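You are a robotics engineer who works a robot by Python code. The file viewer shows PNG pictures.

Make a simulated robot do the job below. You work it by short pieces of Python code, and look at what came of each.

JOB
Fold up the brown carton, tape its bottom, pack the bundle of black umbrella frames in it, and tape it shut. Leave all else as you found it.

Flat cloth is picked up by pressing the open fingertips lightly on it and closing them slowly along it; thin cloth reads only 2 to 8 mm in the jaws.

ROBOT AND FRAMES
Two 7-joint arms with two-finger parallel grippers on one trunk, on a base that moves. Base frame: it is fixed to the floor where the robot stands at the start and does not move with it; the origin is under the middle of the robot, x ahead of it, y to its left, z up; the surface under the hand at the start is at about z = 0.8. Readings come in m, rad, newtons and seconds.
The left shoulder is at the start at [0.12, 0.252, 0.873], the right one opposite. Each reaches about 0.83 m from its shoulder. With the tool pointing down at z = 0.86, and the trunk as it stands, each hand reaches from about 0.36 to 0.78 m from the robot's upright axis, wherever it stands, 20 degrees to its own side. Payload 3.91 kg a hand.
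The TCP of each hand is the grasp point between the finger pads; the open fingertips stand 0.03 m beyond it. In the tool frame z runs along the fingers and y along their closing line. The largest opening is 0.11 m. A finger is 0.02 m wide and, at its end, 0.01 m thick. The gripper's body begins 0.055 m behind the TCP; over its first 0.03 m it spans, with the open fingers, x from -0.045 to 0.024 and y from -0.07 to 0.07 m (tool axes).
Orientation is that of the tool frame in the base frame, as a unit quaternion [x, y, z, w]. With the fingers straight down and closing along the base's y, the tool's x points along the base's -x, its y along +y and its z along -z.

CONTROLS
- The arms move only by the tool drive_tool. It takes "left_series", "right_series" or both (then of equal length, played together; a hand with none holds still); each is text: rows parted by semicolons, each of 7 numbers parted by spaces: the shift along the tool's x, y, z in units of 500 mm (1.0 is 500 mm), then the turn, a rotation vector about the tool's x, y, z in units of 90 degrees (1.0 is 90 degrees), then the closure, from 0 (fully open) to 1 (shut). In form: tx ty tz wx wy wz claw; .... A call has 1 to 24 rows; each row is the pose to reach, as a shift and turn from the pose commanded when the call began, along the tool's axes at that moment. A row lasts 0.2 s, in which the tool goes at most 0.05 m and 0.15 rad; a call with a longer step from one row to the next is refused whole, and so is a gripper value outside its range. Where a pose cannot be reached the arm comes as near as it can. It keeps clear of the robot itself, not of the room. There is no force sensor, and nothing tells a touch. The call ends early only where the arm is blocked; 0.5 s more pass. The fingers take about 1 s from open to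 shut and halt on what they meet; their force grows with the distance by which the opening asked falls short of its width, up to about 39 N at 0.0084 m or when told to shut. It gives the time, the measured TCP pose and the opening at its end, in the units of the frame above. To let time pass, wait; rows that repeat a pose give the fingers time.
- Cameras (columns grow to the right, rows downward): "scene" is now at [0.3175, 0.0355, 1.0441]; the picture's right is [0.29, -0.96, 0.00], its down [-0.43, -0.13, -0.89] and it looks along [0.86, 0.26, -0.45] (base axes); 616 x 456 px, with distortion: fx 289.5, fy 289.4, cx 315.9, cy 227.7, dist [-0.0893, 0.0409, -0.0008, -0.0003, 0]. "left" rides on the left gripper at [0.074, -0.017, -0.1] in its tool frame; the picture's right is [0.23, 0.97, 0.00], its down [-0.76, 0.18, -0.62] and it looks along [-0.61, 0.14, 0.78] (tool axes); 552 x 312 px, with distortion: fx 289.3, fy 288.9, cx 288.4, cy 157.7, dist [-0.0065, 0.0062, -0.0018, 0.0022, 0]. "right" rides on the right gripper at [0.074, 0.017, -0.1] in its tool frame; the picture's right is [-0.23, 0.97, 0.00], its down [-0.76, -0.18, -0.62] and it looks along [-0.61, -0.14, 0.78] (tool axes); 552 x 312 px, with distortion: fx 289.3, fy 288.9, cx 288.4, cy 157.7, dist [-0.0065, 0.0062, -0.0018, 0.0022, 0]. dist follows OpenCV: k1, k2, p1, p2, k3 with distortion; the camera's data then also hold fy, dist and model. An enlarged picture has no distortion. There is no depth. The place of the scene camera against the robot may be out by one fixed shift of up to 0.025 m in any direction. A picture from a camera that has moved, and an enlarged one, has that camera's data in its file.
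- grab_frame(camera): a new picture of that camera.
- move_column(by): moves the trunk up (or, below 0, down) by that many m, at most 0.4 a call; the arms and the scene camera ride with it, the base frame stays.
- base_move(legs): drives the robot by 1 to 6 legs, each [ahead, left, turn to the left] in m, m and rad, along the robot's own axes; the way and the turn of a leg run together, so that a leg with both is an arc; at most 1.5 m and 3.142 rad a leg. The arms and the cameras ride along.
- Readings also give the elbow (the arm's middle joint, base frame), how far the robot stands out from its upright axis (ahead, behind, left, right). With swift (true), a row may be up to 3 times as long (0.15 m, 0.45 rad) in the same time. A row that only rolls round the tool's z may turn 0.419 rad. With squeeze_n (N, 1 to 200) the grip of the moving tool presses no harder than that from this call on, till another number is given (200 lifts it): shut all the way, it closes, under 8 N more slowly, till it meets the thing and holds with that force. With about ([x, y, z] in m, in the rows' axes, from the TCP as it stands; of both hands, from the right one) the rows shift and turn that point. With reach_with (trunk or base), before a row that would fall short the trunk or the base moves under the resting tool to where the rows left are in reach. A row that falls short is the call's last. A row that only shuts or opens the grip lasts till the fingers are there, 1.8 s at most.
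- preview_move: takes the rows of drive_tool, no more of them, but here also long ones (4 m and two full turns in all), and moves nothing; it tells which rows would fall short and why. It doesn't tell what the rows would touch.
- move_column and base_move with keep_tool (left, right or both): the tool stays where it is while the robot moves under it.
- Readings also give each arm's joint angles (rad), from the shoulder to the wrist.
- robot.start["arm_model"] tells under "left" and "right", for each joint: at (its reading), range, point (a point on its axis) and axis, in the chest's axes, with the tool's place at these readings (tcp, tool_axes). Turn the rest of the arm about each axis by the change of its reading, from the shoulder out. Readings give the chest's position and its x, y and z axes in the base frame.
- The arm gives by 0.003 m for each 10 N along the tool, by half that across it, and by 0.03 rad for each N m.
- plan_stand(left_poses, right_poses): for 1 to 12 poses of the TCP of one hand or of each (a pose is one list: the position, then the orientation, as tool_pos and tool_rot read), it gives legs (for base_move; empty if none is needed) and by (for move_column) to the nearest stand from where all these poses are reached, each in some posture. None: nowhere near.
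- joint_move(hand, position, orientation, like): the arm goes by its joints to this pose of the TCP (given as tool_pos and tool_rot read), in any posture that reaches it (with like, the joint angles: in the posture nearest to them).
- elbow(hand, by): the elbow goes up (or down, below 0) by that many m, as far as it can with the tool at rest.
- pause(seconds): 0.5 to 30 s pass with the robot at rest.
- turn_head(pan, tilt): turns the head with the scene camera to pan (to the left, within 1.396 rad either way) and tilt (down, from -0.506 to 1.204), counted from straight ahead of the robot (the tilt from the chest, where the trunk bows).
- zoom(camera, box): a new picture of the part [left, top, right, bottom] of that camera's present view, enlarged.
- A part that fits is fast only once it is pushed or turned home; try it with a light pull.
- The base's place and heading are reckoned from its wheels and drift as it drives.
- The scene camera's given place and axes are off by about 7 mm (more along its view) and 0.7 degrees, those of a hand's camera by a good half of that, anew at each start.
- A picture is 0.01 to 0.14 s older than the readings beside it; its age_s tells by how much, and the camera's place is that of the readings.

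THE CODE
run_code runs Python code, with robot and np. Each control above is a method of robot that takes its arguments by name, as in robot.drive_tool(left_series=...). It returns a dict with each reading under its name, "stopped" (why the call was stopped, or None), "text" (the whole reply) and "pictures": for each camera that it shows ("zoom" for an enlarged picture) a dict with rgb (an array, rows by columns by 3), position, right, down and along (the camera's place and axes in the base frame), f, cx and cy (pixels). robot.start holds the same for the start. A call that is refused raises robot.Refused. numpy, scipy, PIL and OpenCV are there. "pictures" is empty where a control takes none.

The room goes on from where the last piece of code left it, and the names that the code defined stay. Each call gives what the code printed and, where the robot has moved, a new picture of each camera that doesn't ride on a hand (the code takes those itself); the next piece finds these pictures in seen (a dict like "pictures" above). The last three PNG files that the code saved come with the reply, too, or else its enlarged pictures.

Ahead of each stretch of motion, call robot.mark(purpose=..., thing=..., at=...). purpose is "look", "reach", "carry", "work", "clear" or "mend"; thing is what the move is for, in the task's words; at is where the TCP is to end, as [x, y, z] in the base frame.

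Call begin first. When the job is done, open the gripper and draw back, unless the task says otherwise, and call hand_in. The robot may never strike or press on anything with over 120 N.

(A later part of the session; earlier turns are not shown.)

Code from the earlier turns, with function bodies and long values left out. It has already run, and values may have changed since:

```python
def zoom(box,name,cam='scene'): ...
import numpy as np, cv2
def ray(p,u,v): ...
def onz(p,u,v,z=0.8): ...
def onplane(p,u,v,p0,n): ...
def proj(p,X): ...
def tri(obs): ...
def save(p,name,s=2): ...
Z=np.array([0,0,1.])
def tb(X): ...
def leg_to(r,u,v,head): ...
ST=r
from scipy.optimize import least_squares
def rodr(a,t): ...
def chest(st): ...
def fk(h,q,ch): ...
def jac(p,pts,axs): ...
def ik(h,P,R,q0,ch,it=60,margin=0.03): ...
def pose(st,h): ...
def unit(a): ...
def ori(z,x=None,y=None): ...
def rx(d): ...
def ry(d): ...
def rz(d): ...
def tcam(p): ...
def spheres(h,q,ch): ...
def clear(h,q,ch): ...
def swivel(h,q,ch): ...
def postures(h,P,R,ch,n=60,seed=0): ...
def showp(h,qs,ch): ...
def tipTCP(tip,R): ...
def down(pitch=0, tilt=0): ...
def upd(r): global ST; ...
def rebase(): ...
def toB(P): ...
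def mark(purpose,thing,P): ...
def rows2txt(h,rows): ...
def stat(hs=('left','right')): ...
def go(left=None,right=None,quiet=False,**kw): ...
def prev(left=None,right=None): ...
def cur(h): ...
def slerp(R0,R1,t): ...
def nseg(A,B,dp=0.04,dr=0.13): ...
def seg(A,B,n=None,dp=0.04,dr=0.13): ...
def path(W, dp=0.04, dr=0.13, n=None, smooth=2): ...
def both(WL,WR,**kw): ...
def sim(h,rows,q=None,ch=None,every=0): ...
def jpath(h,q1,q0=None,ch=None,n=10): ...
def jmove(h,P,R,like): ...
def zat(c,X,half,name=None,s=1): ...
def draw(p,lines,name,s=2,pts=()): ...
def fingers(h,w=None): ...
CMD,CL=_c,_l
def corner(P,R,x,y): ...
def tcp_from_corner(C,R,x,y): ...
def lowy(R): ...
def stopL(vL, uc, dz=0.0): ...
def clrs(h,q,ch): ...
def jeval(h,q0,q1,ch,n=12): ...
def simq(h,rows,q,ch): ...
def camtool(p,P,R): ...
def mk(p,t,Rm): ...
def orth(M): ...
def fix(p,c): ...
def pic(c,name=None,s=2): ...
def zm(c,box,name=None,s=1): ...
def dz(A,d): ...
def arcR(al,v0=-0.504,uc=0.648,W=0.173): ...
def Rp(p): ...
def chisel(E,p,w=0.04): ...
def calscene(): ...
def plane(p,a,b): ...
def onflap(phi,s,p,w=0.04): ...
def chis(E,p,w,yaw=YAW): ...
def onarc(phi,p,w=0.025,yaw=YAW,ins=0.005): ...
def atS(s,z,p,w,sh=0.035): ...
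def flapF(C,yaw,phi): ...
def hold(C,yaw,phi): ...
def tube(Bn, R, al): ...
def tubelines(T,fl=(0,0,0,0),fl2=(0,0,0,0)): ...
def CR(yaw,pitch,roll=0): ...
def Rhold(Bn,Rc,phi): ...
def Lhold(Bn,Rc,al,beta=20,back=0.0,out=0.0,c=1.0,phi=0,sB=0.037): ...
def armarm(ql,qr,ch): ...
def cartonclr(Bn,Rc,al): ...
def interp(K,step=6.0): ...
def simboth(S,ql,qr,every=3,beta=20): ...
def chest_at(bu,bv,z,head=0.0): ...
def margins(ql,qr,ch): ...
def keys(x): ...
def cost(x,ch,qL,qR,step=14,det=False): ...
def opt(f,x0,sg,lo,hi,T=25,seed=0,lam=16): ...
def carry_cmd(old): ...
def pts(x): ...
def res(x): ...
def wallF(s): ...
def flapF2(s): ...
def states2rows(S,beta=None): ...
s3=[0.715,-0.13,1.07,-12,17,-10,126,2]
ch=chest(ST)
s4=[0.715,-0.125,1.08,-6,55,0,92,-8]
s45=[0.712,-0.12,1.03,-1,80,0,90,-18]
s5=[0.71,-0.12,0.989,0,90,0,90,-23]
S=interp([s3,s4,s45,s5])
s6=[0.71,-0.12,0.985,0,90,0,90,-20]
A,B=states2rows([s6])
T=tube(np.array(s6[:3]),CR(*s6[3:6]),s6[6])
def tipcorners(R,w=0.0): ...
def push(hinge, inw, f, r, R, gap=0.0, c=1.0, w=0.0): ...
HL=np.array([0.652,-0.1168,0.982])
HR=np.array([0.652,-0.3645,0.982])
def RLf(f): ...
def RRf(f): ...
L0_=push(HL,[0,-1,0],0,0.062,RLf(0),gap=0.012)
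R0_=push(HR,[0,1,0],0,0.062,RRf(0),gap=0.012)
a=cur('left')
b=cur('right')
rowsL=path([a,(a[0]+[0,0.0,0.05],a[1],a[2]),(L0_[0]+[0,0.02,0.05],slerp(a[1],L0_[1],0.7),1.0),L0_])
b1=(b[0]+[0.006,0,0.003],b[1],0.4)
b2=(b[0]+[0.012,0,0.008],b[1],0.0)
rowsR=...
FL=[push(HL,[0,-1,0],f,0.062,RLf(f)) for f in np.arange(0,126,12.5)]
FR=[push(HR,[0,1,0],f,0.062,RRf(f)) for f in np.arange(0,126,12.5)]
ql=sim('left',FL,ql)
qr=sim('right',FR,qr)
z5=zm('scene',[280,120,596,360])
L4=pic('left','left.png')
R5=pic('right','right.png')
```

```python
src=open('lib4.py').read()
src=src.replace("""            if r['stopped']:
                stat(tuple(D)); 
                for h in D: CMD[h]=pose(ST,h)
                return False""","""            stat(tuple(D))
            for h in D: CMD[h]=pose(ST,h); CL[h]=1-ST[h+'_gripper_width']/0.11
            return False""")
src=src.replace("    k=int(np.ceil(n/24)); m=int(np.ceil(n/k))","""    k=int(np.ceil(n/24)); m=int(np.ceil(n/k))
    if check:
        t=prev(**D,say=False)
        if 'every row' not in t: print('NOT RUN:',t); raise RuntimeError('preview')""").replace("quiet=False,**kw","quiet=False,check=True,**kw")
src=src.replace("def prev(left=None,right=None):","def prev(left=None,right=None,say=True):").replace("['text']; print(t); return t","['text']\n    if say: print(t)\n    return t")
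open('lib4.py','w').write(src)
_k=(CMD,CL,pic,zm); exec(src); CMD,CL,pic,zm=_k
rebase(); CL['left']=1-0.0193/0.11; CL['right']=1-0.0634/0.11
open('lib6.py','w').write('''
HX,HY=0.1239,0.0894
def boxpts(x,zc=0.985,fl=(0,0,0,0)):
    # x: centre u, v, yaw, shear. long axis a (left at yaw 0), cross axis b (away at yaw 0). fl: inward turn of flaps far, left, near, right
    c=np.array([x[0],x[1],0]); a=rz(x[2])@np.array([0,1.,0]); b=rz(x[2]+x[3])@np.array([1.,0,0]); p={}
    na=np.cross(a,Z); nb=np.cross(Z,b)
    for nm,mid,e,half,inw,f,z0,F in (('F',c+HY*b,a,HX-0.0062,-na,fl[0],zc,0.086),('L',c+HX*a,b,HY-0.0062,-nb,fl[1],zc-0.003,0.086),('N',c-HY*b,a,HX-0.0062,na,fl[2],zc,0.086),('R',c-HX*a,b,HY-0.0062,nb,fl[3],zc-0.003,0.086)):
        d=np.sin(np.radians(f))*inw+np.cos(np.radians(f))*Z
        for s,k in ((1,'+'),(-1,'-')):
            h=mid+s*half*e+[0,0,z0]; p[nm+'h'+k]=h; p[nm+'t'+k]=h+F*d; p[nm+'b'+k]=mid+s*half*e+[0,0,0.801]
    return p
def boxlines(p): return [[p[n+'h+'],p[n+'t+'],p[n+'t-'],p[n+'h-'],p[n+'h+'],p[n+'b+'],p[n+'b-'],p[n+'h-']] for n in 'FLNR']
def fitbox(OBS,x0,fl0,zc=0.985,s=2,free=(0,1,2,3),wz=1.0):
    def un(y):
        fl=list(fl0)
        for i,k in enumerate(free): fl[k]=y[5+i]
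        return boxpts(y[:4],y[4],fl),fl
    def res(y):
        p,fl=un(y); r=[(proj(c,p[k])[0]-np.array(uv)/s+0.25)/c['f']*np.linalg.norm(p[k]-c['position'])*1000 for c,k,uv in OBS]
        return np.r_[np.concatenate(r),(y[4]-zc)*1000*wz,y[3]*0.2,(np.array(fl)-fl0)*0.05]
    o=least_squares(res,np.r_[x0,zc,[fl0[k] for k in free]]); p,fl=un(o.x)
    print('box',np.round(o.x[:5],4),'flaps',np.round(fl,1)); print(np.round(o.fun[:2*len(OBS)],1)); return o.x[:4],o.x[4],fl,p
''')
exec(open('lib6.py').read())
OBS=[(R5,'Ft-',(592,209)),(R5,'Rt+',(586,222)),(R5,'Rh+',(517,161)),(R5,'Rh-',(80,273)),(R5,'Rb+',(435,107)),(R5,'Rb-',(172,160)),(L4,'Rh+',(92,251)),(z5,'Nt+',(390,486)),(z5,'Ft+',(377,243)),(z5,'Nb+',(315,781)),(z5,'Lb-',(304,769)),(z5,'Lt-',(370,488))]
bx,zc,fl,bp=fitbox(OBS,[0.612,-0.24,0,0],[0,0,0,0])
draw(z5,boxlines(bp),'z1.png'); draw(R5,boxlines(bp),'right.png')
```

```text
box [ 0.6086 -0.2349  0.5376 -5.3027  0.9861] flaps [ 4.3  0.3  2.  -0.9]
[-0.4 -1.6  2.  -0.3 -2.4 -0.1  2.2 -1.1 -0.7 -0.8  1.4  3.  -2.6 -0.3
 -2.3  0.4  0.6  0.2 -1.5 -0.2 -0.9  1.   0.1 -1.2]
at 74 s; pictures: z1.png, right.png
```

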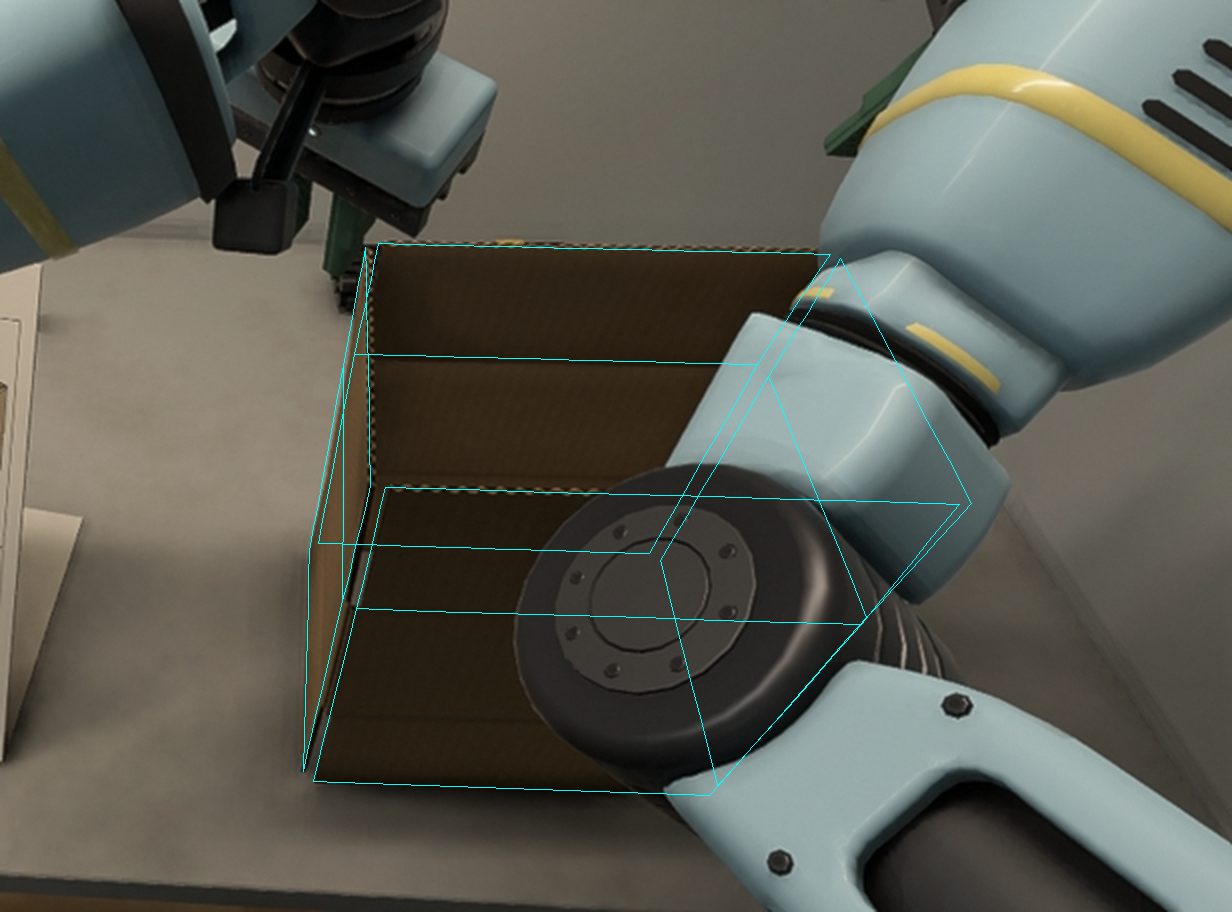

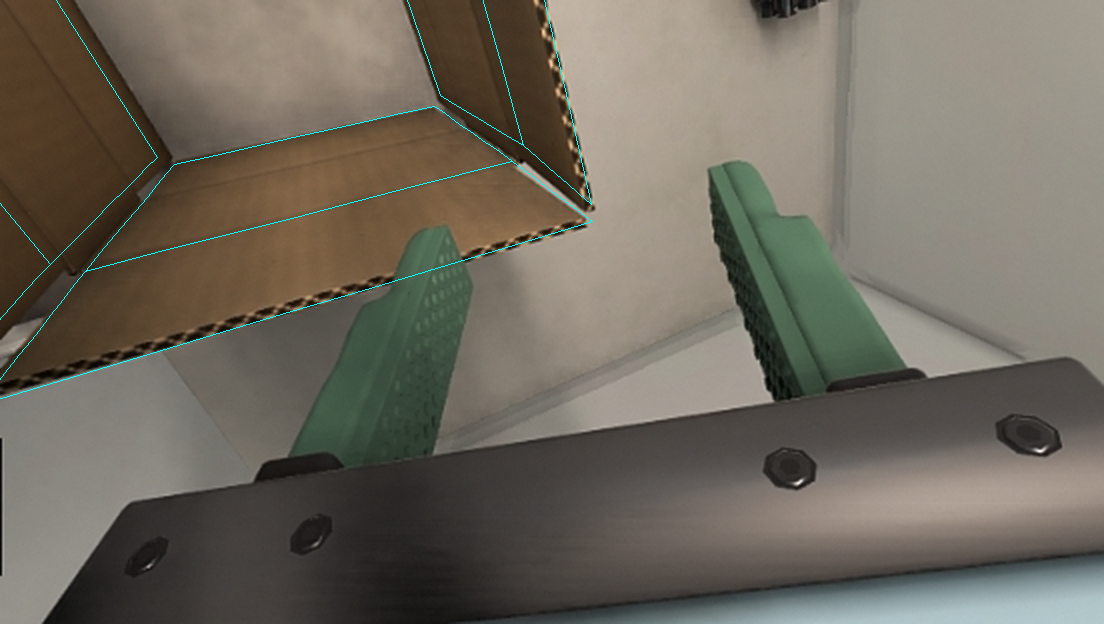

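```python
zr=zm('right',[240,60,320,125],'z1.png',2)
zs=zm('scene',[360,165,400,200],'z2.png',1)
zs2_=zm('scene',[360,228,400,262],'z3.png',1)
```

```text
at 74 s; pictures: z1.png, z2.png, z3.png
```

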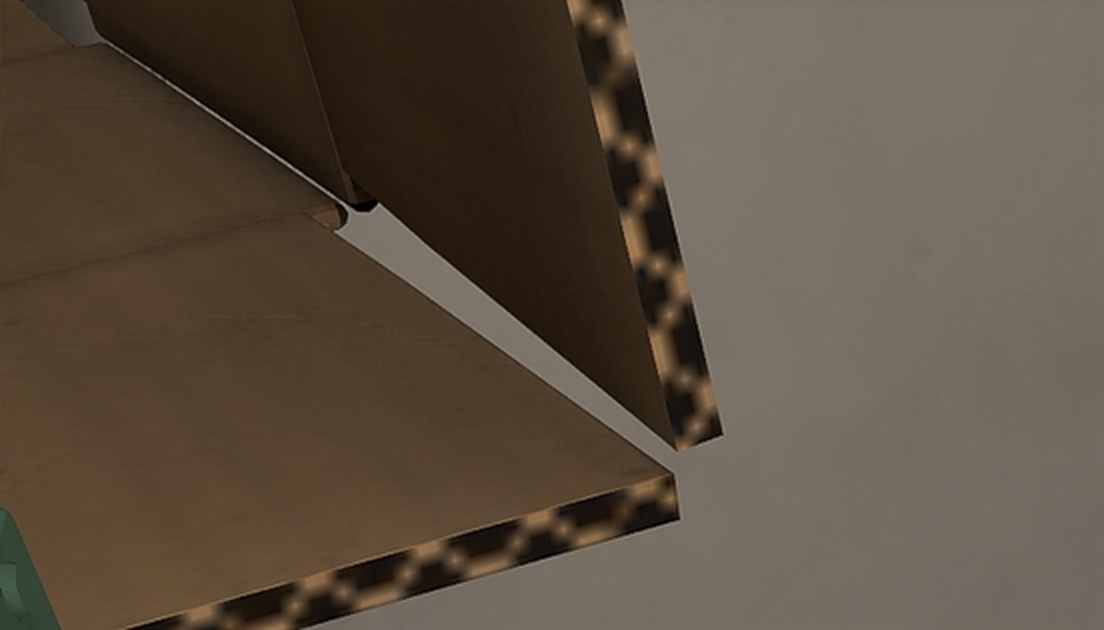

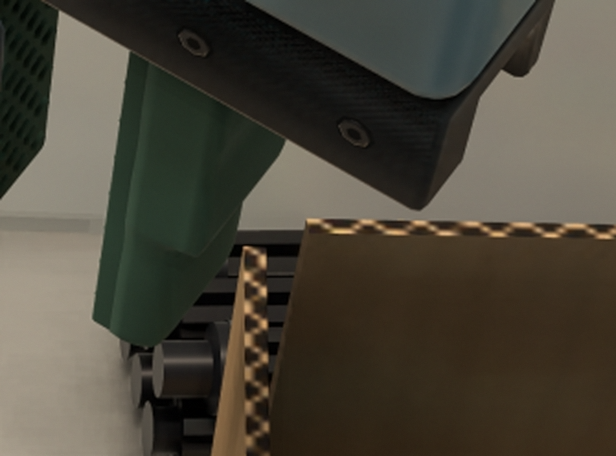

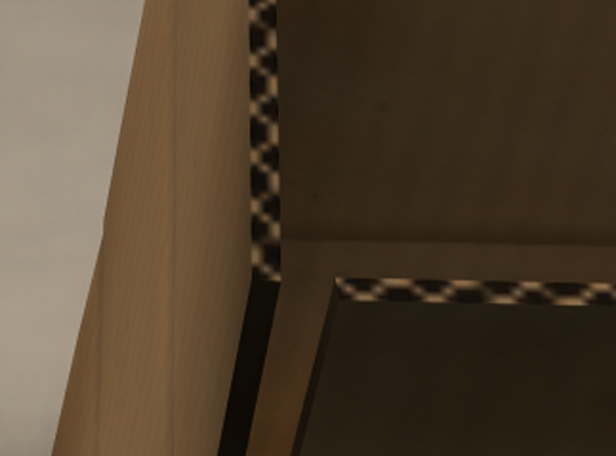

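```python
ch=chest(ST); qR=np.array(ST['right_joint angles'])
Rr=ori(down(36,0),x=[0,1,0]); HF=np.array([bx[0]+HY,-0.275,0.986])
def pushout(f,gap=0.0): return push(HF,[1,0,0],f,0.068,Rr,gap=gap)
P0=pushout(-4,0.012); Ph=P0[0]+[-0.012,0,0.05]
for g in ([1.3,0.4,-0.7,1.8,0.6,-1.8,2.2],[1.45,0.45,-0.95,1.8,0.8,-1.7,2.3]):
    q,e=ik('right',Ph,Rr,g,ch); showp('right',[q],ch); print(jeval('right',qR,q,ch)); sim('right',[P0]+[pushout(f) for f in (10,25,42)],q)
jpath('right',q,n=6)
Rn=ori([0,-0.5,-0.866],x=[0,1,0]); tipN=np.array([bp['Nt+'][0]+0.0003,-0.185,1.037]); GN=(tipN-0.03*Rn[:,2],Rn,1-0.03/0.11)
rowsL=path([cur('left'),(GN[0]+[0.02,0.05,0.065],slerp(CMD['left'][1],Rn,0.8),GN[2]),(GN[0]+[0,0.01,0.045],Rn,GN[2]),GN])
ql=sim('left',rowsL); qr=sim('right',[pushout(-4)],q); print(armarm(ql,qr,ch)); prev(left=rowsL)
for P,R,c in rowsL: print(np.round(P+0.03*R[:,2],3),end=' ')
```

```text
[ 1.05  0.6  -0.59  1.93  0.67 -1.78  2.27] sw 47 elb [ 0.35 -0.46  1.1 ] clr [0.275 0.099 0.235 0.231]
(array([ 0.275,  0.099,  0.223, -0.004]), np.float64(0.126), np.float64(0.0))
right n 4 worst clr [0.241 0.099 0.221 0.356] maxerr 0.0000 end q [ 1.07  0.5  -0.66  1.58  0.57 -1.52  2.14] sw 46
[ 1.22  0.75 -0.85  1.93  0.82 -1.63  2.42] sw 61 elb [ 0.35 -0.49  1.15] clr [0.275 0.063 0.284 0.376]
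(array([ 0.275,  0.063,  0.245, -0.004]), np.float64(0.182), np.float64(0.0))
right n 4 worst clr [0.241 0.065 0.262 0.487] maxerr 0.0000 end q [ 1.21  0.62 -0.92  1.58  0.73 -1.41  2.29] sw 60
0.0 [ 0.664 -0.354  1.133] dev 0.000 [ 0.278  0.209  0.248 -0.004]
0.2 [ 0.686 -0.38   1.22 ] dev 0.084 [0.311 0.207 0.245 0.059]
0.3 [ 0.695 -0.37   1.285] dev 0.151 [0.352 0.224 0.246 0.123]
0.5 [ 0.698 -0.335  1.31 ] dev 0.181 [0.399 0.206 0.25  0.186]
0.7 [ 0.695 -0.295  1.286] dev 0.165 [0.361 0.155 0.256 0.249]
0.8 [ 0.679 -0.271  1.217] dev 0.101 [0.311 0.107 0.267 0.313]
1.0 [ 0.642 -0.275  1.121] dev 0.000 [0.275 0.063 0.284 0.376]
left n 9 worst clr [0.139 0.379 0.235 0.261] maxerr 0.0000 end q [ 1.23 -0.01 -1.05  1.54  1.14 -1.51 -0.25] sw 50
right n 1 worst clr [0.249 0.07  0.266 0.501] maxerr 0.0000 end q [ 1.16  0.72 -0.89  1.83  0.74 -1.51  2.39] sw 62
0.02211813754963524
every row is in reach
[ 0.639 -0.096  1.095] [ 0.622 -0.103  1.096] [ 0.605 -0.11   1.097] [ 0.588 -0.118  1.098] [ 0.57  -0.126  1.098] [ 0.553 -0.135  1.098] [ 0.536 -0.149  1.094] [ 0.523 -0.175  1.074] [ 0.522 -0.185  1.037]
at 74 s; pictures: scene
```

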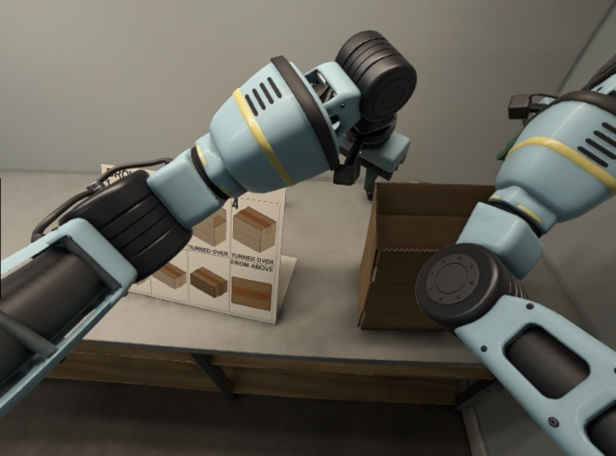

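```python
q,e=ik('right',Ph,Rr,[1.3,0.4,-0.7,1.8,0.6,-1.8,2.2],ch)
mark("reach","far long flap of the brown carton",P0[0])
jmove('right',Ph,Rr,q)
rowsL=path([cur('left'),(GN[0]+[0.0,0.04,0.075],slerp(CMD['left'][1],Rn,0.9),GN[2]),(GN[0]+[0,0.005,0.035],Rn,GN[2]),GN])+[(GN[0],Rn,1.0)]
b=cur('right'); b1=(b[0],b[1],1.0)
rowsR=[b1]*(len(rowsL)-3)+seg(b1,P0,3)
go(left=rowsL,right=rowsR)
L4=pic('left','left.png'); R5=pic('right','right.png')
```

```text
right P [ 0.6425 -0.2756  1.1212] err mm [ 0.6 -0.6 -0.1] deg [ 0.1 -0.1 -0.2] w 0.0634 q [ 1.21  0.75 -0.84  1.93  0.81 -1.64  2.42] sw 61 clr [0.275 0.063 0.281 0.372]
t 77.9 chest [ 0.099  -0.0286  1.2578] out [0.586, 0.28, 0.316, 0.541]
left P [ 0.5231 -0.1727  1.0637] err mm [ 1.4 -2.7  0.7] deg [0.3 0.  0.4] w 0.0028 q [ 1.24 -0.02 -1.06  1.53  1.14 -1.5  -0.25] sw 50 clr [0.143 0.445 0.238 0.385]
right P [ 0.6545 -0.2751  1.0706] err mm [ 0.5 -0.1 -0.7] deg [ 0.1 -0.1 -0.2] w 0.0 q [ 1.13  0.73 -0.87  1.88  0.73 -1.53  2.4 ] sw 61 clr [0.251 0.067 0.262 0.48 ]
t 80.4 chest [ 0.0988 -0.0286  1.2579] out [0.572, 0.28, 0.317, 0.538]
at 80 s; pictures: scene, left.png, right.png
```

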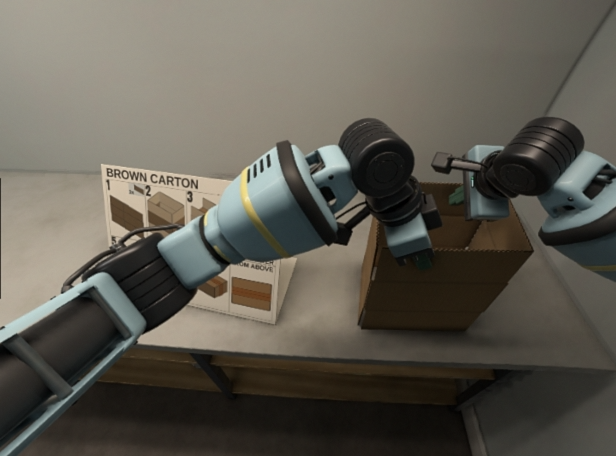

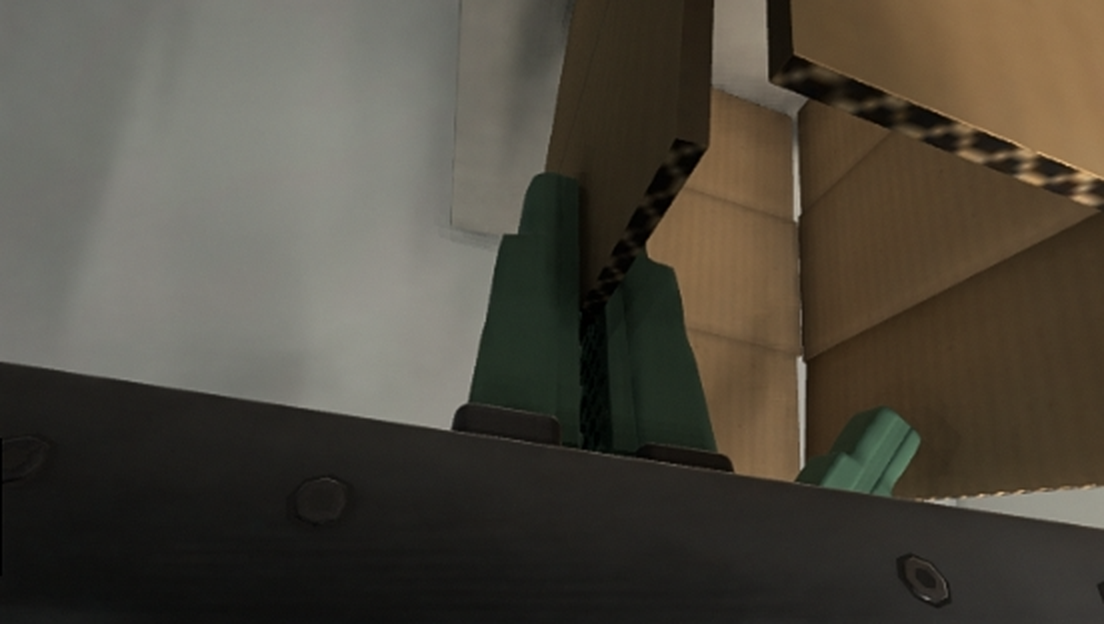

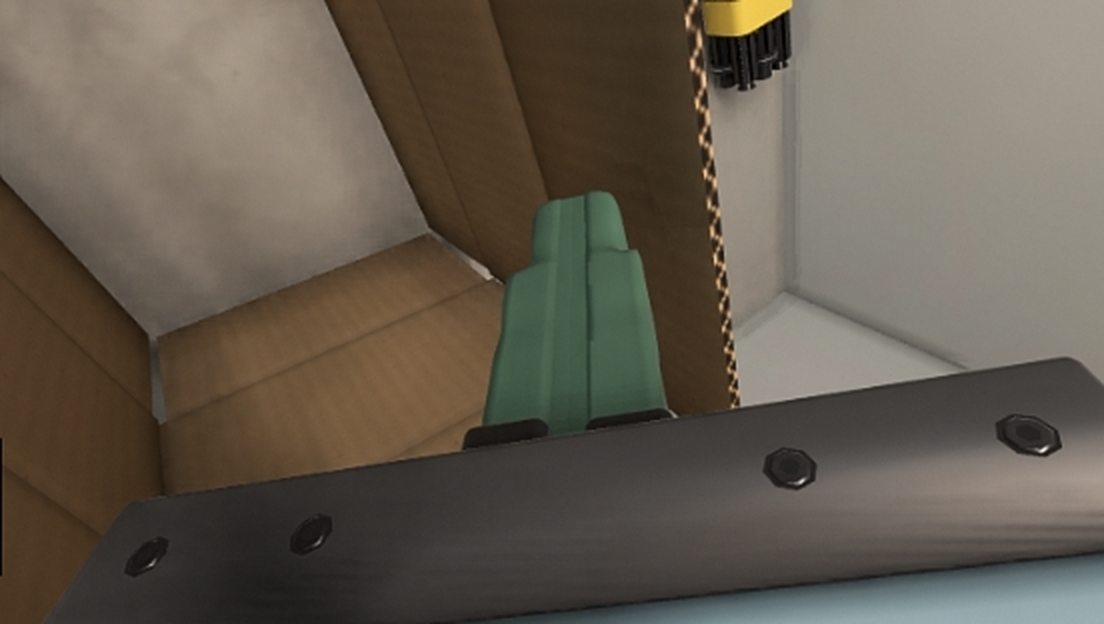

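```python
rows=[pushout(f) for f in (0,14,28,42)]+[pushout(25),pushout(8),dz(pushout(-5),[0,0,0.008])]
mark("work","far long flap: bend it outward",rows[3][0])
go(right=rows); stat(('left',))
R5=pic('right','right.png'); L4=pic('left','left.png'); z5=zm('scene',[330,150,560,350],'z1.png',2)
```

```text
right P [ 0.6645 -0.2761  1.0792] err mm [-0.2 -1.1 -0.8] deg [ 0.1 -0.1 -0.2] w 0.0 q [ 1.15  0.71 -0.86  1.84  0.74 -1.54  2.38] sw 60 clr [0.252 0.073 0.264 0.471]
t 82.1 chest [ 0.099  -0.0286  1.2576] out [0.582, 0.28, 0.317, 0.532]
left P [ 0.523  -0.1726  1.0644] err mm [ 1.4 -2.6  1.4] deg [ 0.2 -0.   0.3] w 0.0028 q [ 1.24 -0.01 -1.06  1.53  1.14 -1.5  -0.24] sw 50 clr [0.143 0.445 0.237 0.387]
t 82.1 chest [ 0.099  -0.0286  1.2576] out [0.582, 0.28, 0.317, 0.532]
at 82 s; pictures: scene, right.png, left.png, z1.png
```

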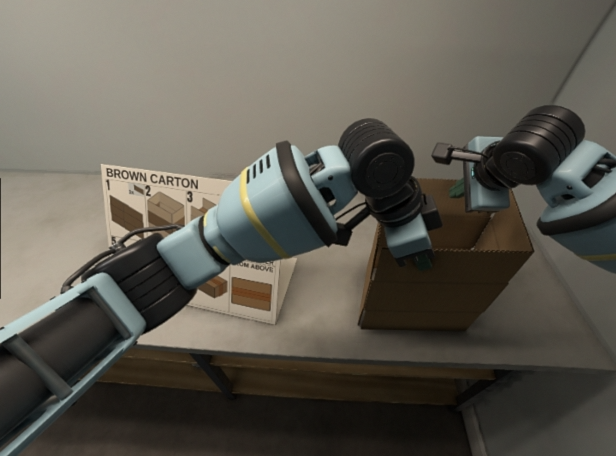

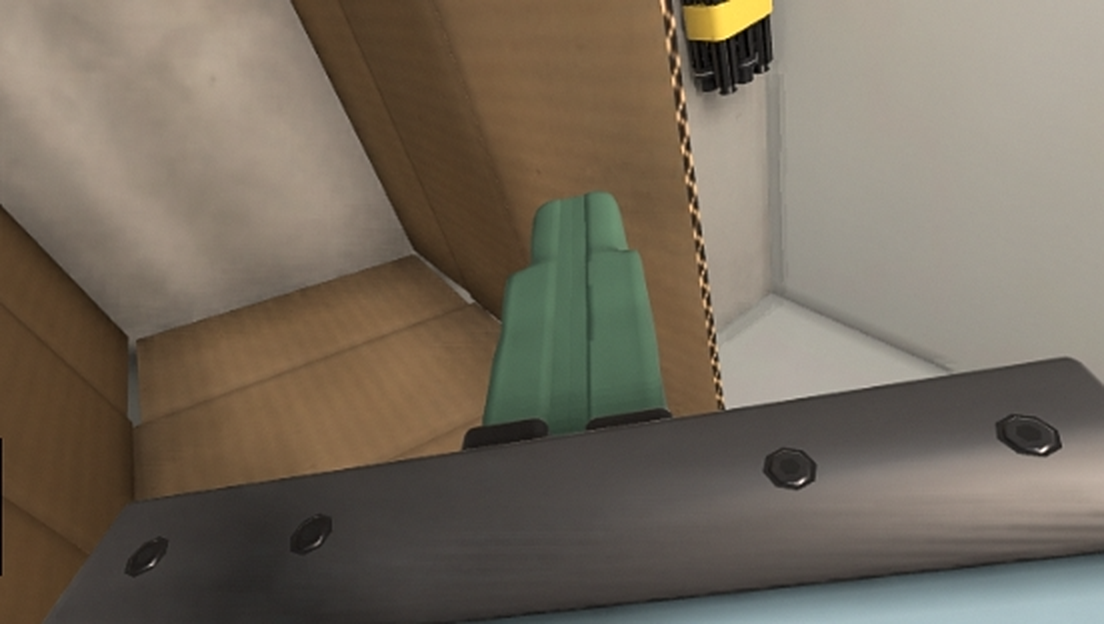

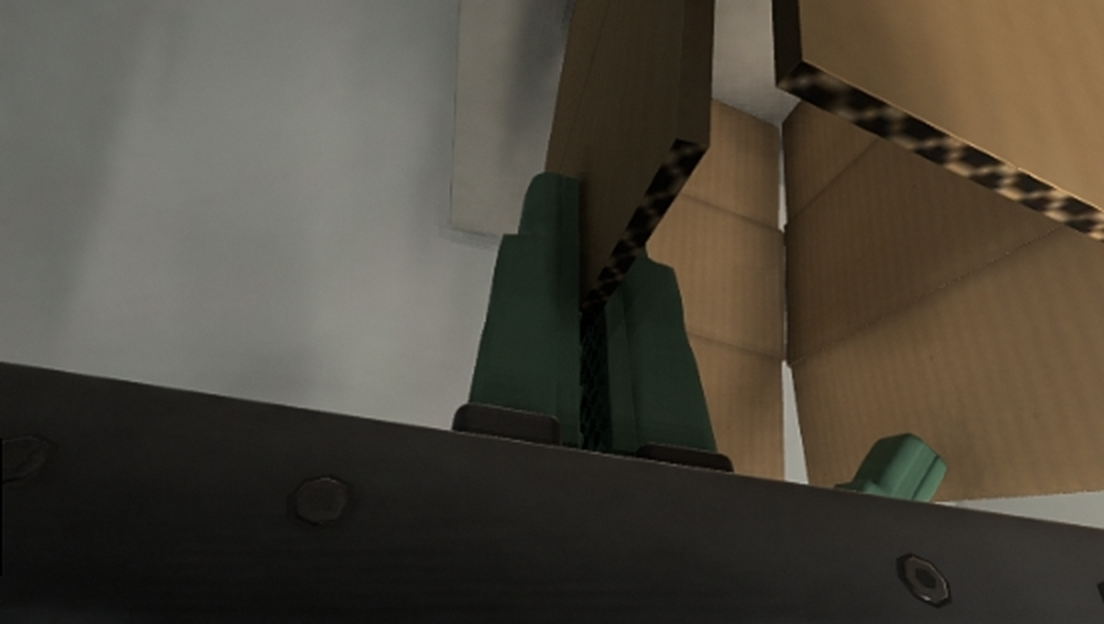

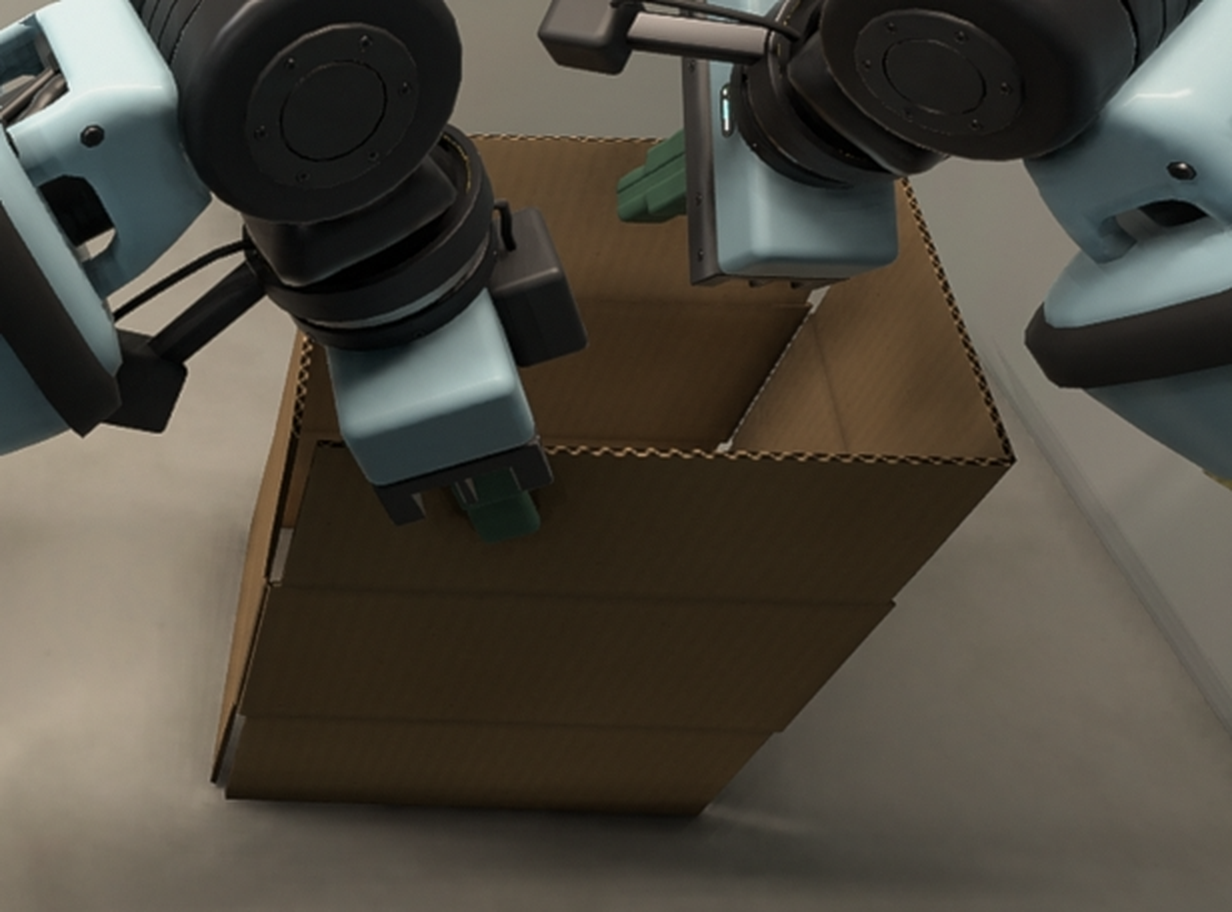

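```python
OBS=[(R5,'Rb+',(415,254)),(R5,'Rb-',(137,340)),(R5,'Rh-',(134,424)),(L4,'Rh+',(784,358)),(L4,'Nt+',(690,143)),(L4,'Lt-',(790,74)),(z5,'Nt+',(318,445)),(z5,'Nt-',(1012,462)),(z5,'Nb+',(226,797)),(z5,'Lb-',(213,782)),(z5,'Nb-',(701,815)),(z5,'Nh-',(888,603)),(z5,'Nh+',(280,585)),(z5,'Rh+',(818,311))]
bx,zc,fl,bp=fitbox(OBS,bx,[-3,0,0,0],free=(1,2))
for k,uv in (('a',(667,0)),('b',(720,408))):
    o,d=ray(R5,uv[0]/2,uv[1]/2); X=onz(R5,uv[0]/2,uv[1]/2,1.0715); print(X,np.degrees(np.arcsin((X[0]-bp['Fh+'][0])/0.086)))
draw(z5,boxlines(bp),'z1.png')
```

```text
box [  0.614   -0.2464   1.1961 -14.5874   0.9811] flaps [-3.   3.9 -1.7  0. ]
[  6.4   1.5   5.6  -2.3  13.   58.2   3.4  -1.8   0.8  -9.3  -2.3  -2.7
  -5.    3.9 -11.7   3.3  -3.1  -4.   -1.6  -2.2  -5.4  -8.1 -11.7  -0.9
  -4.3   1.3  -2.2   3.1]
[ 0.706  -0.228   1.0715] 4.942905389034089
[ 0.7069 -0.3492  1.0715] 5.575962906968814
at 82 s; pictures: z1.png
```

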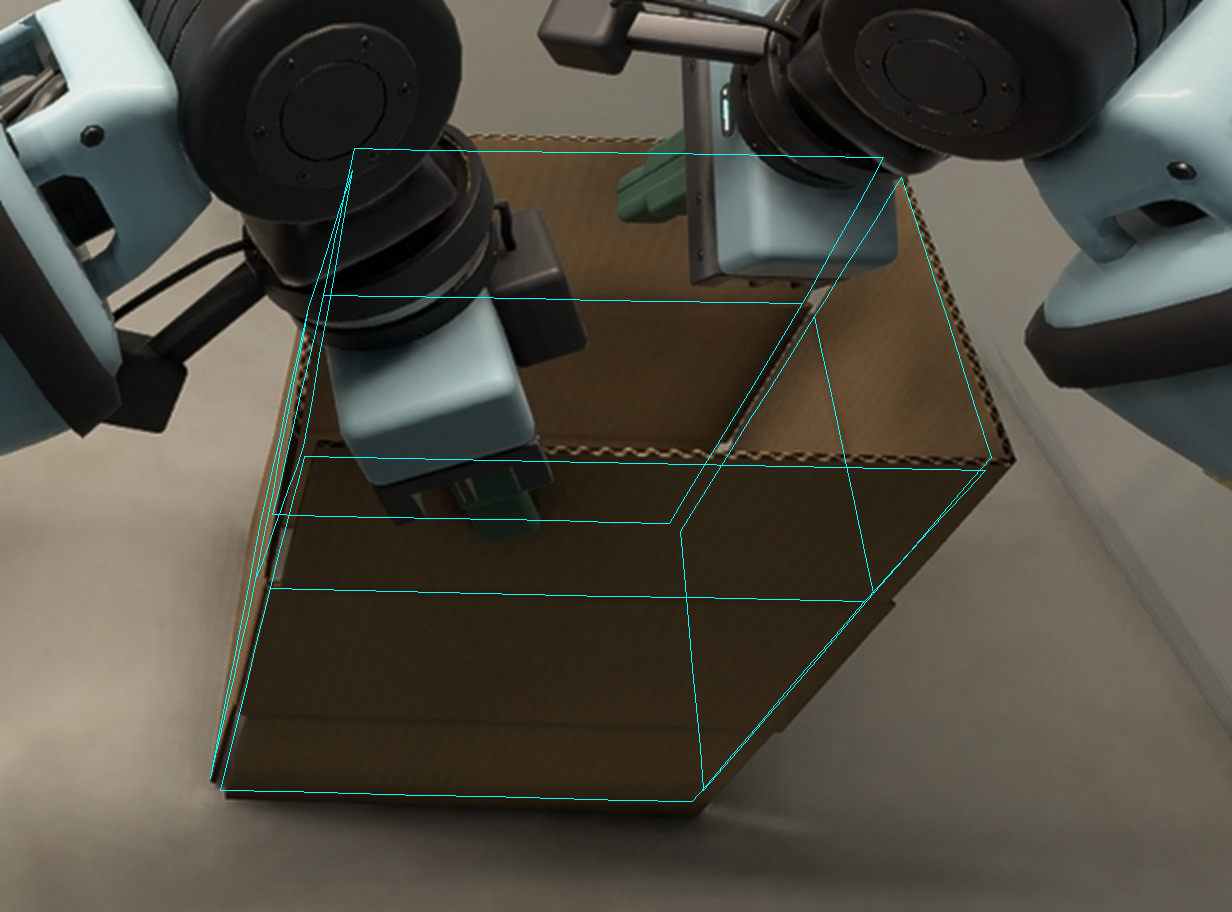

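```python
OBS=[o for o in OBS if not (o[0] is R5 and o[1]=='Rh-')]
bx,zc,fl,bp=fitbox(OBS,bx,[-3,0,0,0],free=(1,2))
draw(z5,boxlines(bp),'z1.png')
```

```text
box [  0.6105  -0.2458   0.3977 -11.5797   0.9878] flaps [-3.  -0.7  0.3  0. ]
[ 0.7  0.6  0.1  4.   1.1  3.  -0.4 -1.2 -0.5 -0.5 -1.1 -0.7 -1.5  1.
  0.1 -1.2  1.3  0.5  0.3 -1.1 -1.1  0.9 -0.2 -0.2 -1.   1.1]
at 82 s; pictures: z1.png
```

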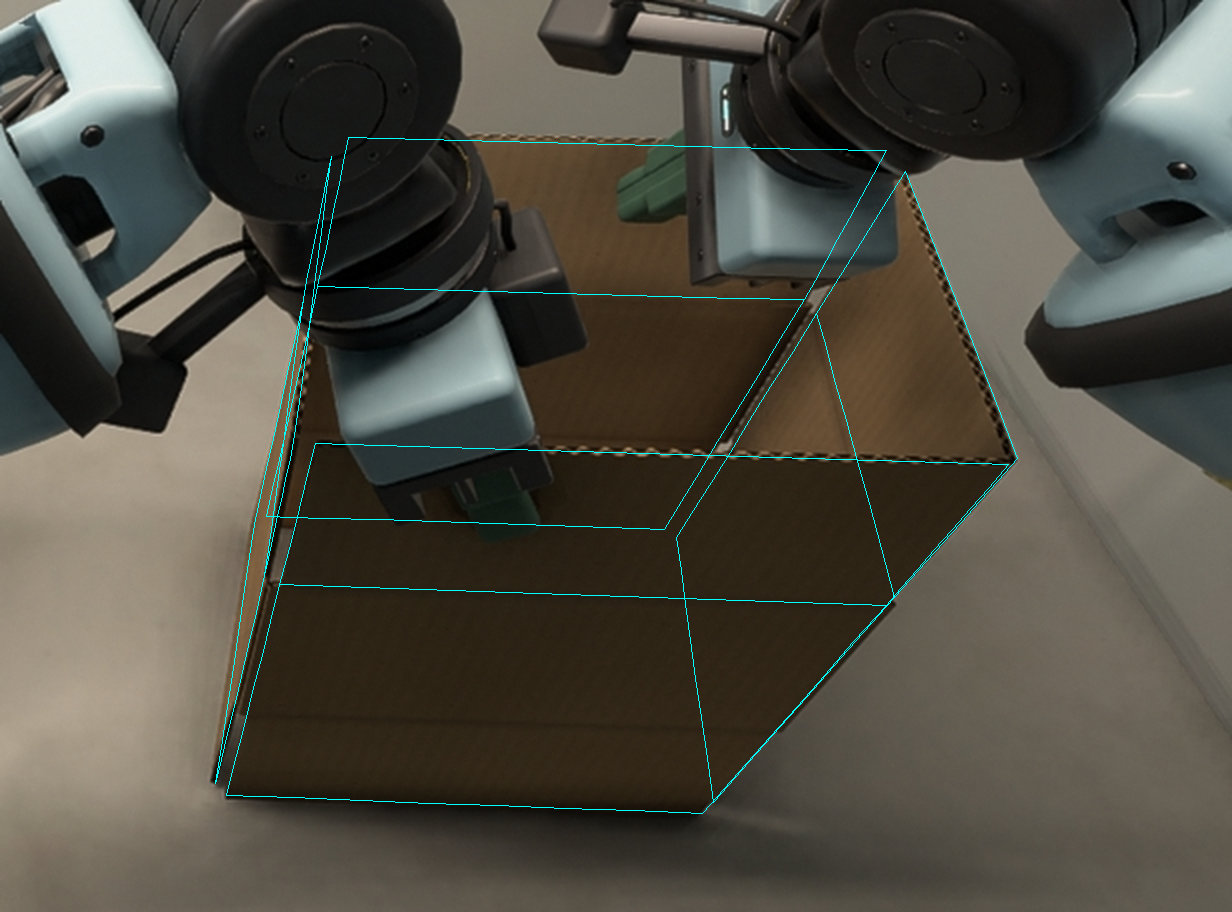

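```python
a_=rz(bx[2])@np.array([0,1.,0]); b_=rz(bx[2]+bx[3])@np.array([1.,0,0]); c_=np.array([bx[0],bx[1],0])
Dh=c_-(HX-0.0031)*a_-(HY-0.0031)*b_; print('D hinge',Dh)
def rgrip(sh,up=0.0,c=1.0):
    b=rz(bx[2]+sh)@np.array([1.,0,0]); out=np.cross(b,Z); R=ori(np.sin(np.radians(22))*b-np.cos(np.radians(22))*Z,x=-b)
    tip=Dh+0.048*b+0.0031*out+[0,0,1.036+up]
    return (tip-0.03*R[:,2],R,c)
c35=1-0.035/0.11; G0=rgrip(bx[3],0,c35)
b=cur('right')
rowsR=path([b,(b[0]+[-0.01,0,0.055],b[1],1.0),(rgrip(bx[3],0.065)[0]+[0.02,0.01,0],slerp(b[1],G0[1],0.85),c35),rgrip(bx[3],0.04,c35),G0])+[rgrip(bx[3])]
q=sim('right',rowsR); print(armarm(np.array(ST['left_joint angles']),q,ch))
rows2=[rgrip(s) for s in np.linspace(bx[3],52,10)[1:]]; q=sim('right',rows2,q); print(armarm(np.array(ST['left_joint angles']),q,ch)); prev(right=rowsR+rows2)
for P,R,c in rowsR: print(np.round(P+0.03*R[:,2],3),end=' ')
```

```text
D hinge [ 0.5267 -0.3499  0.    ]
right n 14 worst clr [ 0.269 -0.008  0.277  0.316] maxerr 0.0000 end q [ 1.22  1.08 -1.    2.06  1.08 -1.59  1.05] sw 75
0.10378600901714508
right n 9 worst clr [ 0.353 -0.015  0.308  0.453] maxerr 0.0000 end q [ 1.22  1.12 -0.99  1.97  1.47 -1.38 -0.14] sw 76
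0.10488990492927613
every row is in reach
[ 0.675 -0.276  1.091] [ 0.664 -0.284  1.102] [ 0.655 -0.291  1.106] [ 0.647 -0.299  1.107] [ 0.638 -0.307  1.106] [ 0.63  -0.315  1.105] [ 0.622 -0.323  1.104] [ 0.614 -0.331  1.103] [ 0.605 -0.339  1.101] [ 0.597 -0.347  1.098] [ 0.587 -0.354  1.093] [ 0.576 -0.361  1.074] [ 0.573 -0.362  1.036] [ 0.573 -0.362  1.036]
at 82 s; pictures: scene
```

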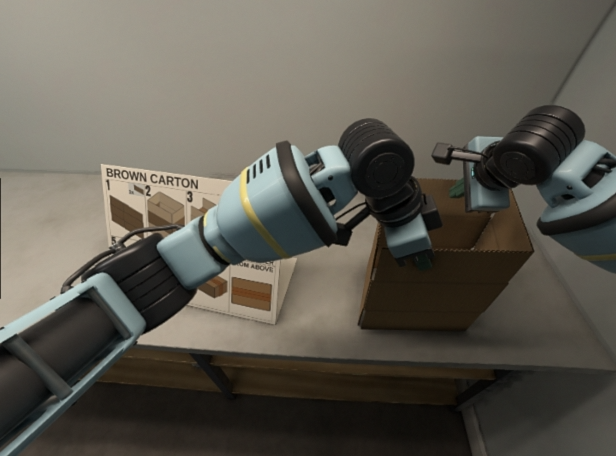

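```python
def nullmove(h,q,ch,sw):
    P,R,_,_=fk(h,q,ch); q=q.copy()
    for i in range(200):
        s=swivel(h,q,ch)
        if abs(s-sw)<0.7: break
        p,Rr_,pts_,axs=fk(h,q,ch); nv=np.linalg.svd(jac(p,pts_,axs))[2][-1]
        if (swivel(h,q+0.01*nv,ch)-s)*(sw-s)<0: nv=-nv
        q,e=ik(h,P,R,q+0.015*nv,ch)
    return q
qR=np.array(ST['right_joint angles'])
def rgrip(sh,up=0.0,c=1.0,pt=30):
    b=rz(bx[2]+sh)@np.array([1.,0,0]); out=np.cross(b,Z); R=ori(np.sin(np.radians(pt))*b-np.cos(np.radians(pt))*Z,x=-b)
    tip=Dh+0.058*b+0.0031*out+[0,0,1.038+up]
    return (tip-0.03*R[:,2],R,c)
G0=rgrip(bx[3],0,c35)
rowsR=path([b,(b[0]+[-0.01,0,0.055],b[1],1.0),(rgrip(bx[3],0.065)[0]+[0.02,0.01,0],slerp(b[1],G0[1],0.85),c35),rgrip(bx[3],0.04,c35),G0])+[rgrip(bx[3])]
rows2=[rgrip(s) for s in np.linspace(bx[3],52,10)[1:]]
for sw in (45,35,25,15):
    q=nullmove('right',qR,ch,sw); print(sw,'elbow dz',fk('right',q,ch)[2][3][2]-fk('right',qR,ch)[2][3][2]); q=sim('right',rowsR,q); q=sim('right',rows2,q)
```

```text
45 elbow dz -0.04857338123487098
right n 14 worst clr [ 0.269 -0.002  0.23   0.216] maxerr 0.0000 end q [ 0.99  1.03 -0.76  2.13  0.88 -1.61  1.02] sw 69
right n 9 worst clr [ 0.354 -0.016  0.292  0.389] maxerr 0.0000 end q [ 0.99  1.11 -0.75  2.    1.44 -1.31 -0.19] sw 71
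35 elbow dz -0.0746967140122774
right n 14 worst clr [0.269 0.012 0.205 0.125] maxerr 0.0000 end q [ 0.87  0.95 -0.6   2.13  0.82 -1.69  0.95] sw 62
right n 9 worst clr [ 0.354 -0.005  0.29   0.379] maxerr 0.0000 end q [ 0.87  1.04 -0.58  2.    1.39 -1.4  -0.2 ] sw 65
25 elbow dz -0.09561345093470086
right n 14 worst clr [0.269 0.031 0.185 0.041] maxerr 0.0000 end q [ 0.77  0.85 -0.45  2.13  0.74 -1.78  0.86] sw 54
right n 9 worst clr [0.354 0.011 0.262 0.286] maxerr 0.0000 end q [ 0.78  0.94 -0.43  2.    1.33 -1.51 -0.23] sw 57
15 elbow dz -0.11009042209056896
right n 14 worst clr [0.269 0.034 0.172 0.03 ] maxerr 0.0001 end q [ 0.76  0.84 -0.43  2.13  0.73 -1.79  0.84] sw 53
right n 9 worst clr [0.354 0.014 0.259 0.273] maxerr 0.0000 end q [ 0.77  0.93 -0.41  2.    1.32 -1.53 -0.23] sw 56
at 82 s; pictures: none, as the robot has not moved
```

```python
def rgrip(sh,up=0.0,c=1.0,pt=30,sD=0.11):
    b=rz(bx[2]+sh)@np.array([1.,0,0]); out=np.cross(b,Z); R=ori(np.sin(np.radians(pt))*b-np.cos(np.radians(pt))*Z,x=-b)
    tip=Dh+sD*b+0.0031*out+[0,0,1.038+up]
    return (tip-0.03*R[:,2],R,c)
qL=np.array(ST['left_joint angles'])
def plan(sD,pt):
    G0=rgrip(bx[3],0,c35,pt,sD)
    rowsR=path([b,(b[0]+[-0.01,0,0.055],b[1],1.0),(rgrip(bx[3],0.065,c35,pt,sD)[0]+[0.01,0.01,0],slerp(b[1],G0[1],0.85),c35),rgrip(bx[3],0.04,c35,pt,sD),G0])+[rgrip(bx[3],0,1.0,pt,sD)]
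    return rowsR,[rgrip(s,0,1.0,pt,sD) for s in np.linspace(bx[3],52,10)[1:]]
for sD in (0.10,0.13):
  for pt in (20,30):
    r1,r2=plan(sD,pt)
    for sw in (60,35):
        q=nullmove('right',qR,ch,sw); q,w1,e1=simq('right',r1,q,ch); q,w2,e2=simq('right',r2,q,ch); print(sD,pt,sw,w1,w2,e1,e2,'aa %.3f'%armarm(qL,q,ch))
```

```text
0.1 20 60 [0.269 0.013 0.277 0.324] [0.317 0.015 0.311 0.445] 0.0 0.0 aa 0.060
0.1 20 35 [0.269 0.042 0.206 0.111] [0.317 0.043 0.268 0.246] 0.0 0.0 aa 0.060
0.1 30 60 [ 0.269 -0.001  0.277  0.378] [ 0.331 -0.002  0.292  0.555] 0.0 0.0 aa 0.075
0.1 30 35 [0.269 0.025 0.205 0.147] [0.331 0.022 0.277 0.405] 0.0 0.0 aa 0.075
0.13 20 60 [0.269 0.026 0.277 0.348] [0.291 0.029 0.311 0.461] 0.0 0.0 aa 0.037
0.13 20 35 [0.269 0.053 0.206 0.151] [0.291 0.056 0.261 0.276] 0.0 0.0 aa 0.037
0.13 30 60 [0.269 0.01  0.277 0.385] [0.306 0.011 0.292 0.61 ] 0.0 0.0 aa 0.052
0.13 30 35 [0.269 0.036 0.206 0.16 ] [0.306 0.037 0.269 0.43 ] 0.0 0.0 aa 0.052
at 82 s; pictures: none, as the robot has not moved
```

```python
mark("reach","right short flap of the brown carton",rgrip(bx[3],0,1,20,0.13)[0])
upd(robot.elbow(hand='right',by=-0.075)); stat(('right',))
r1,r2=plan(0.13,20); sim('right',r1+r2)
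go(right=r1)
R5=pic('right','right.png')
```

```text
right P [ 0.6647 -0.2764  1.079 ] err mm [-0.1 -1.4 -1. ] deg [0.1 0.2 0.1] w 0.0 q [ 0.92  0.46 -0.45  1.83  0.48 -1.74  2.09] sw 36 clr [0.253 0.138 0.196 0.272]
t 83.3 chest [ 0.099  -0.0285  1.2578] out [0.582, 0.28, 0.317, 0.462]
right n 23 worst clr [0.269 0.052 0.206 0.154] maxerr 0.0000 end q [ 1.11  0.73 -0.75  1.8   1.23 -1.67 -0.12] sw 57
right P [ 0.6434 -0.3763  1.0661] err mm [-0.2 -0.1 -0.1] deg [ 0.4  0.1 -0.1] w 0.0028 q [ 1.12  0.8  -0.72  1.68  0.93 -1.72  0.74] sw 58 clr [0.356 0.047 0.277 0.283]
t 86.9 chest [ 0.0988 -0.0285  1.2579] out [0.561, 0.28, 0.317, 0.559]
at 87 s; pictures: scene, right.png
```

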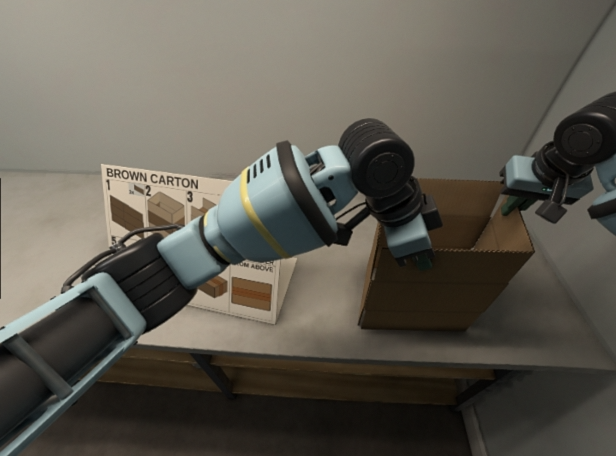

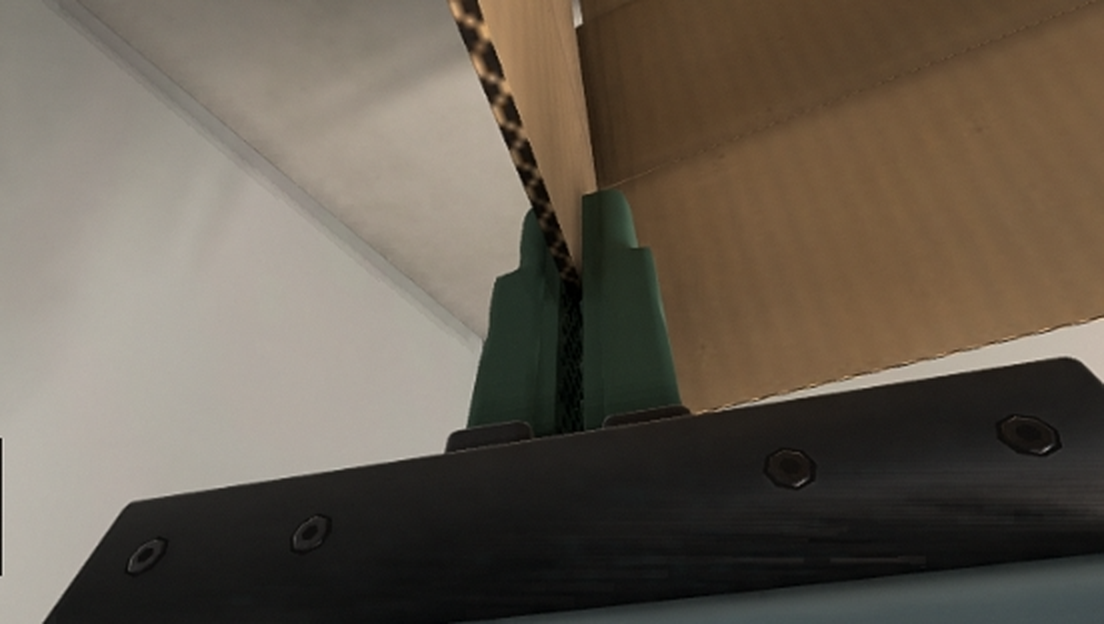

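```python
g=lambda s,c=1.0: rgrip(s,0,c,20,0.13)
rows=[g(s) for s in np.linspace(bx[3],50,10)[1:]]+[g(50)]*4+[g(s) for s in np.linspace(50,1,8)[1:]]+[g(1,1-0.06/0.11)]
mark("work","brown carton: crease its corners past square",g(50)[0])
go(right=rows); stat(('left',))
R5=pic('right','right.png'); z5=zm('scene',[330,150,560,350],'z1.png',2)
```

```text
right P [ 0.6468 -0.3522  1.0661] err mm [ 0.3 -2.1 -0.1] deg [ 0.2  0.1 -0.2] w 0.0598 q [ 1.14  0.78 -0.74  1.69  0.98 -1.68  0.57] sw 58 clr [0.335 0.052 0.276 0.323]
t 91.6 chest [ 0.0988 -0.0285  1.2579] out [0.562, 0.28, 0.317, 0.554]
left P [ 0.5232 -0.1723  1.0644] err mm [ 1.5 -2.3  1.4] deg [0.2 0.1 0.2] w 0.0028 q [ 1.24 -0.01 -1.06  1.53  1.14 -1.5  -0.24] sw 50 clr [0.143 0.445 0.237 0.387]
t 91.6 chest [ 0.0988 -0.0285  1.2579] out [0.562, 0.28, 0.317, 0.554]
at 92 s; pictures: scene, right.png, z1.png
```

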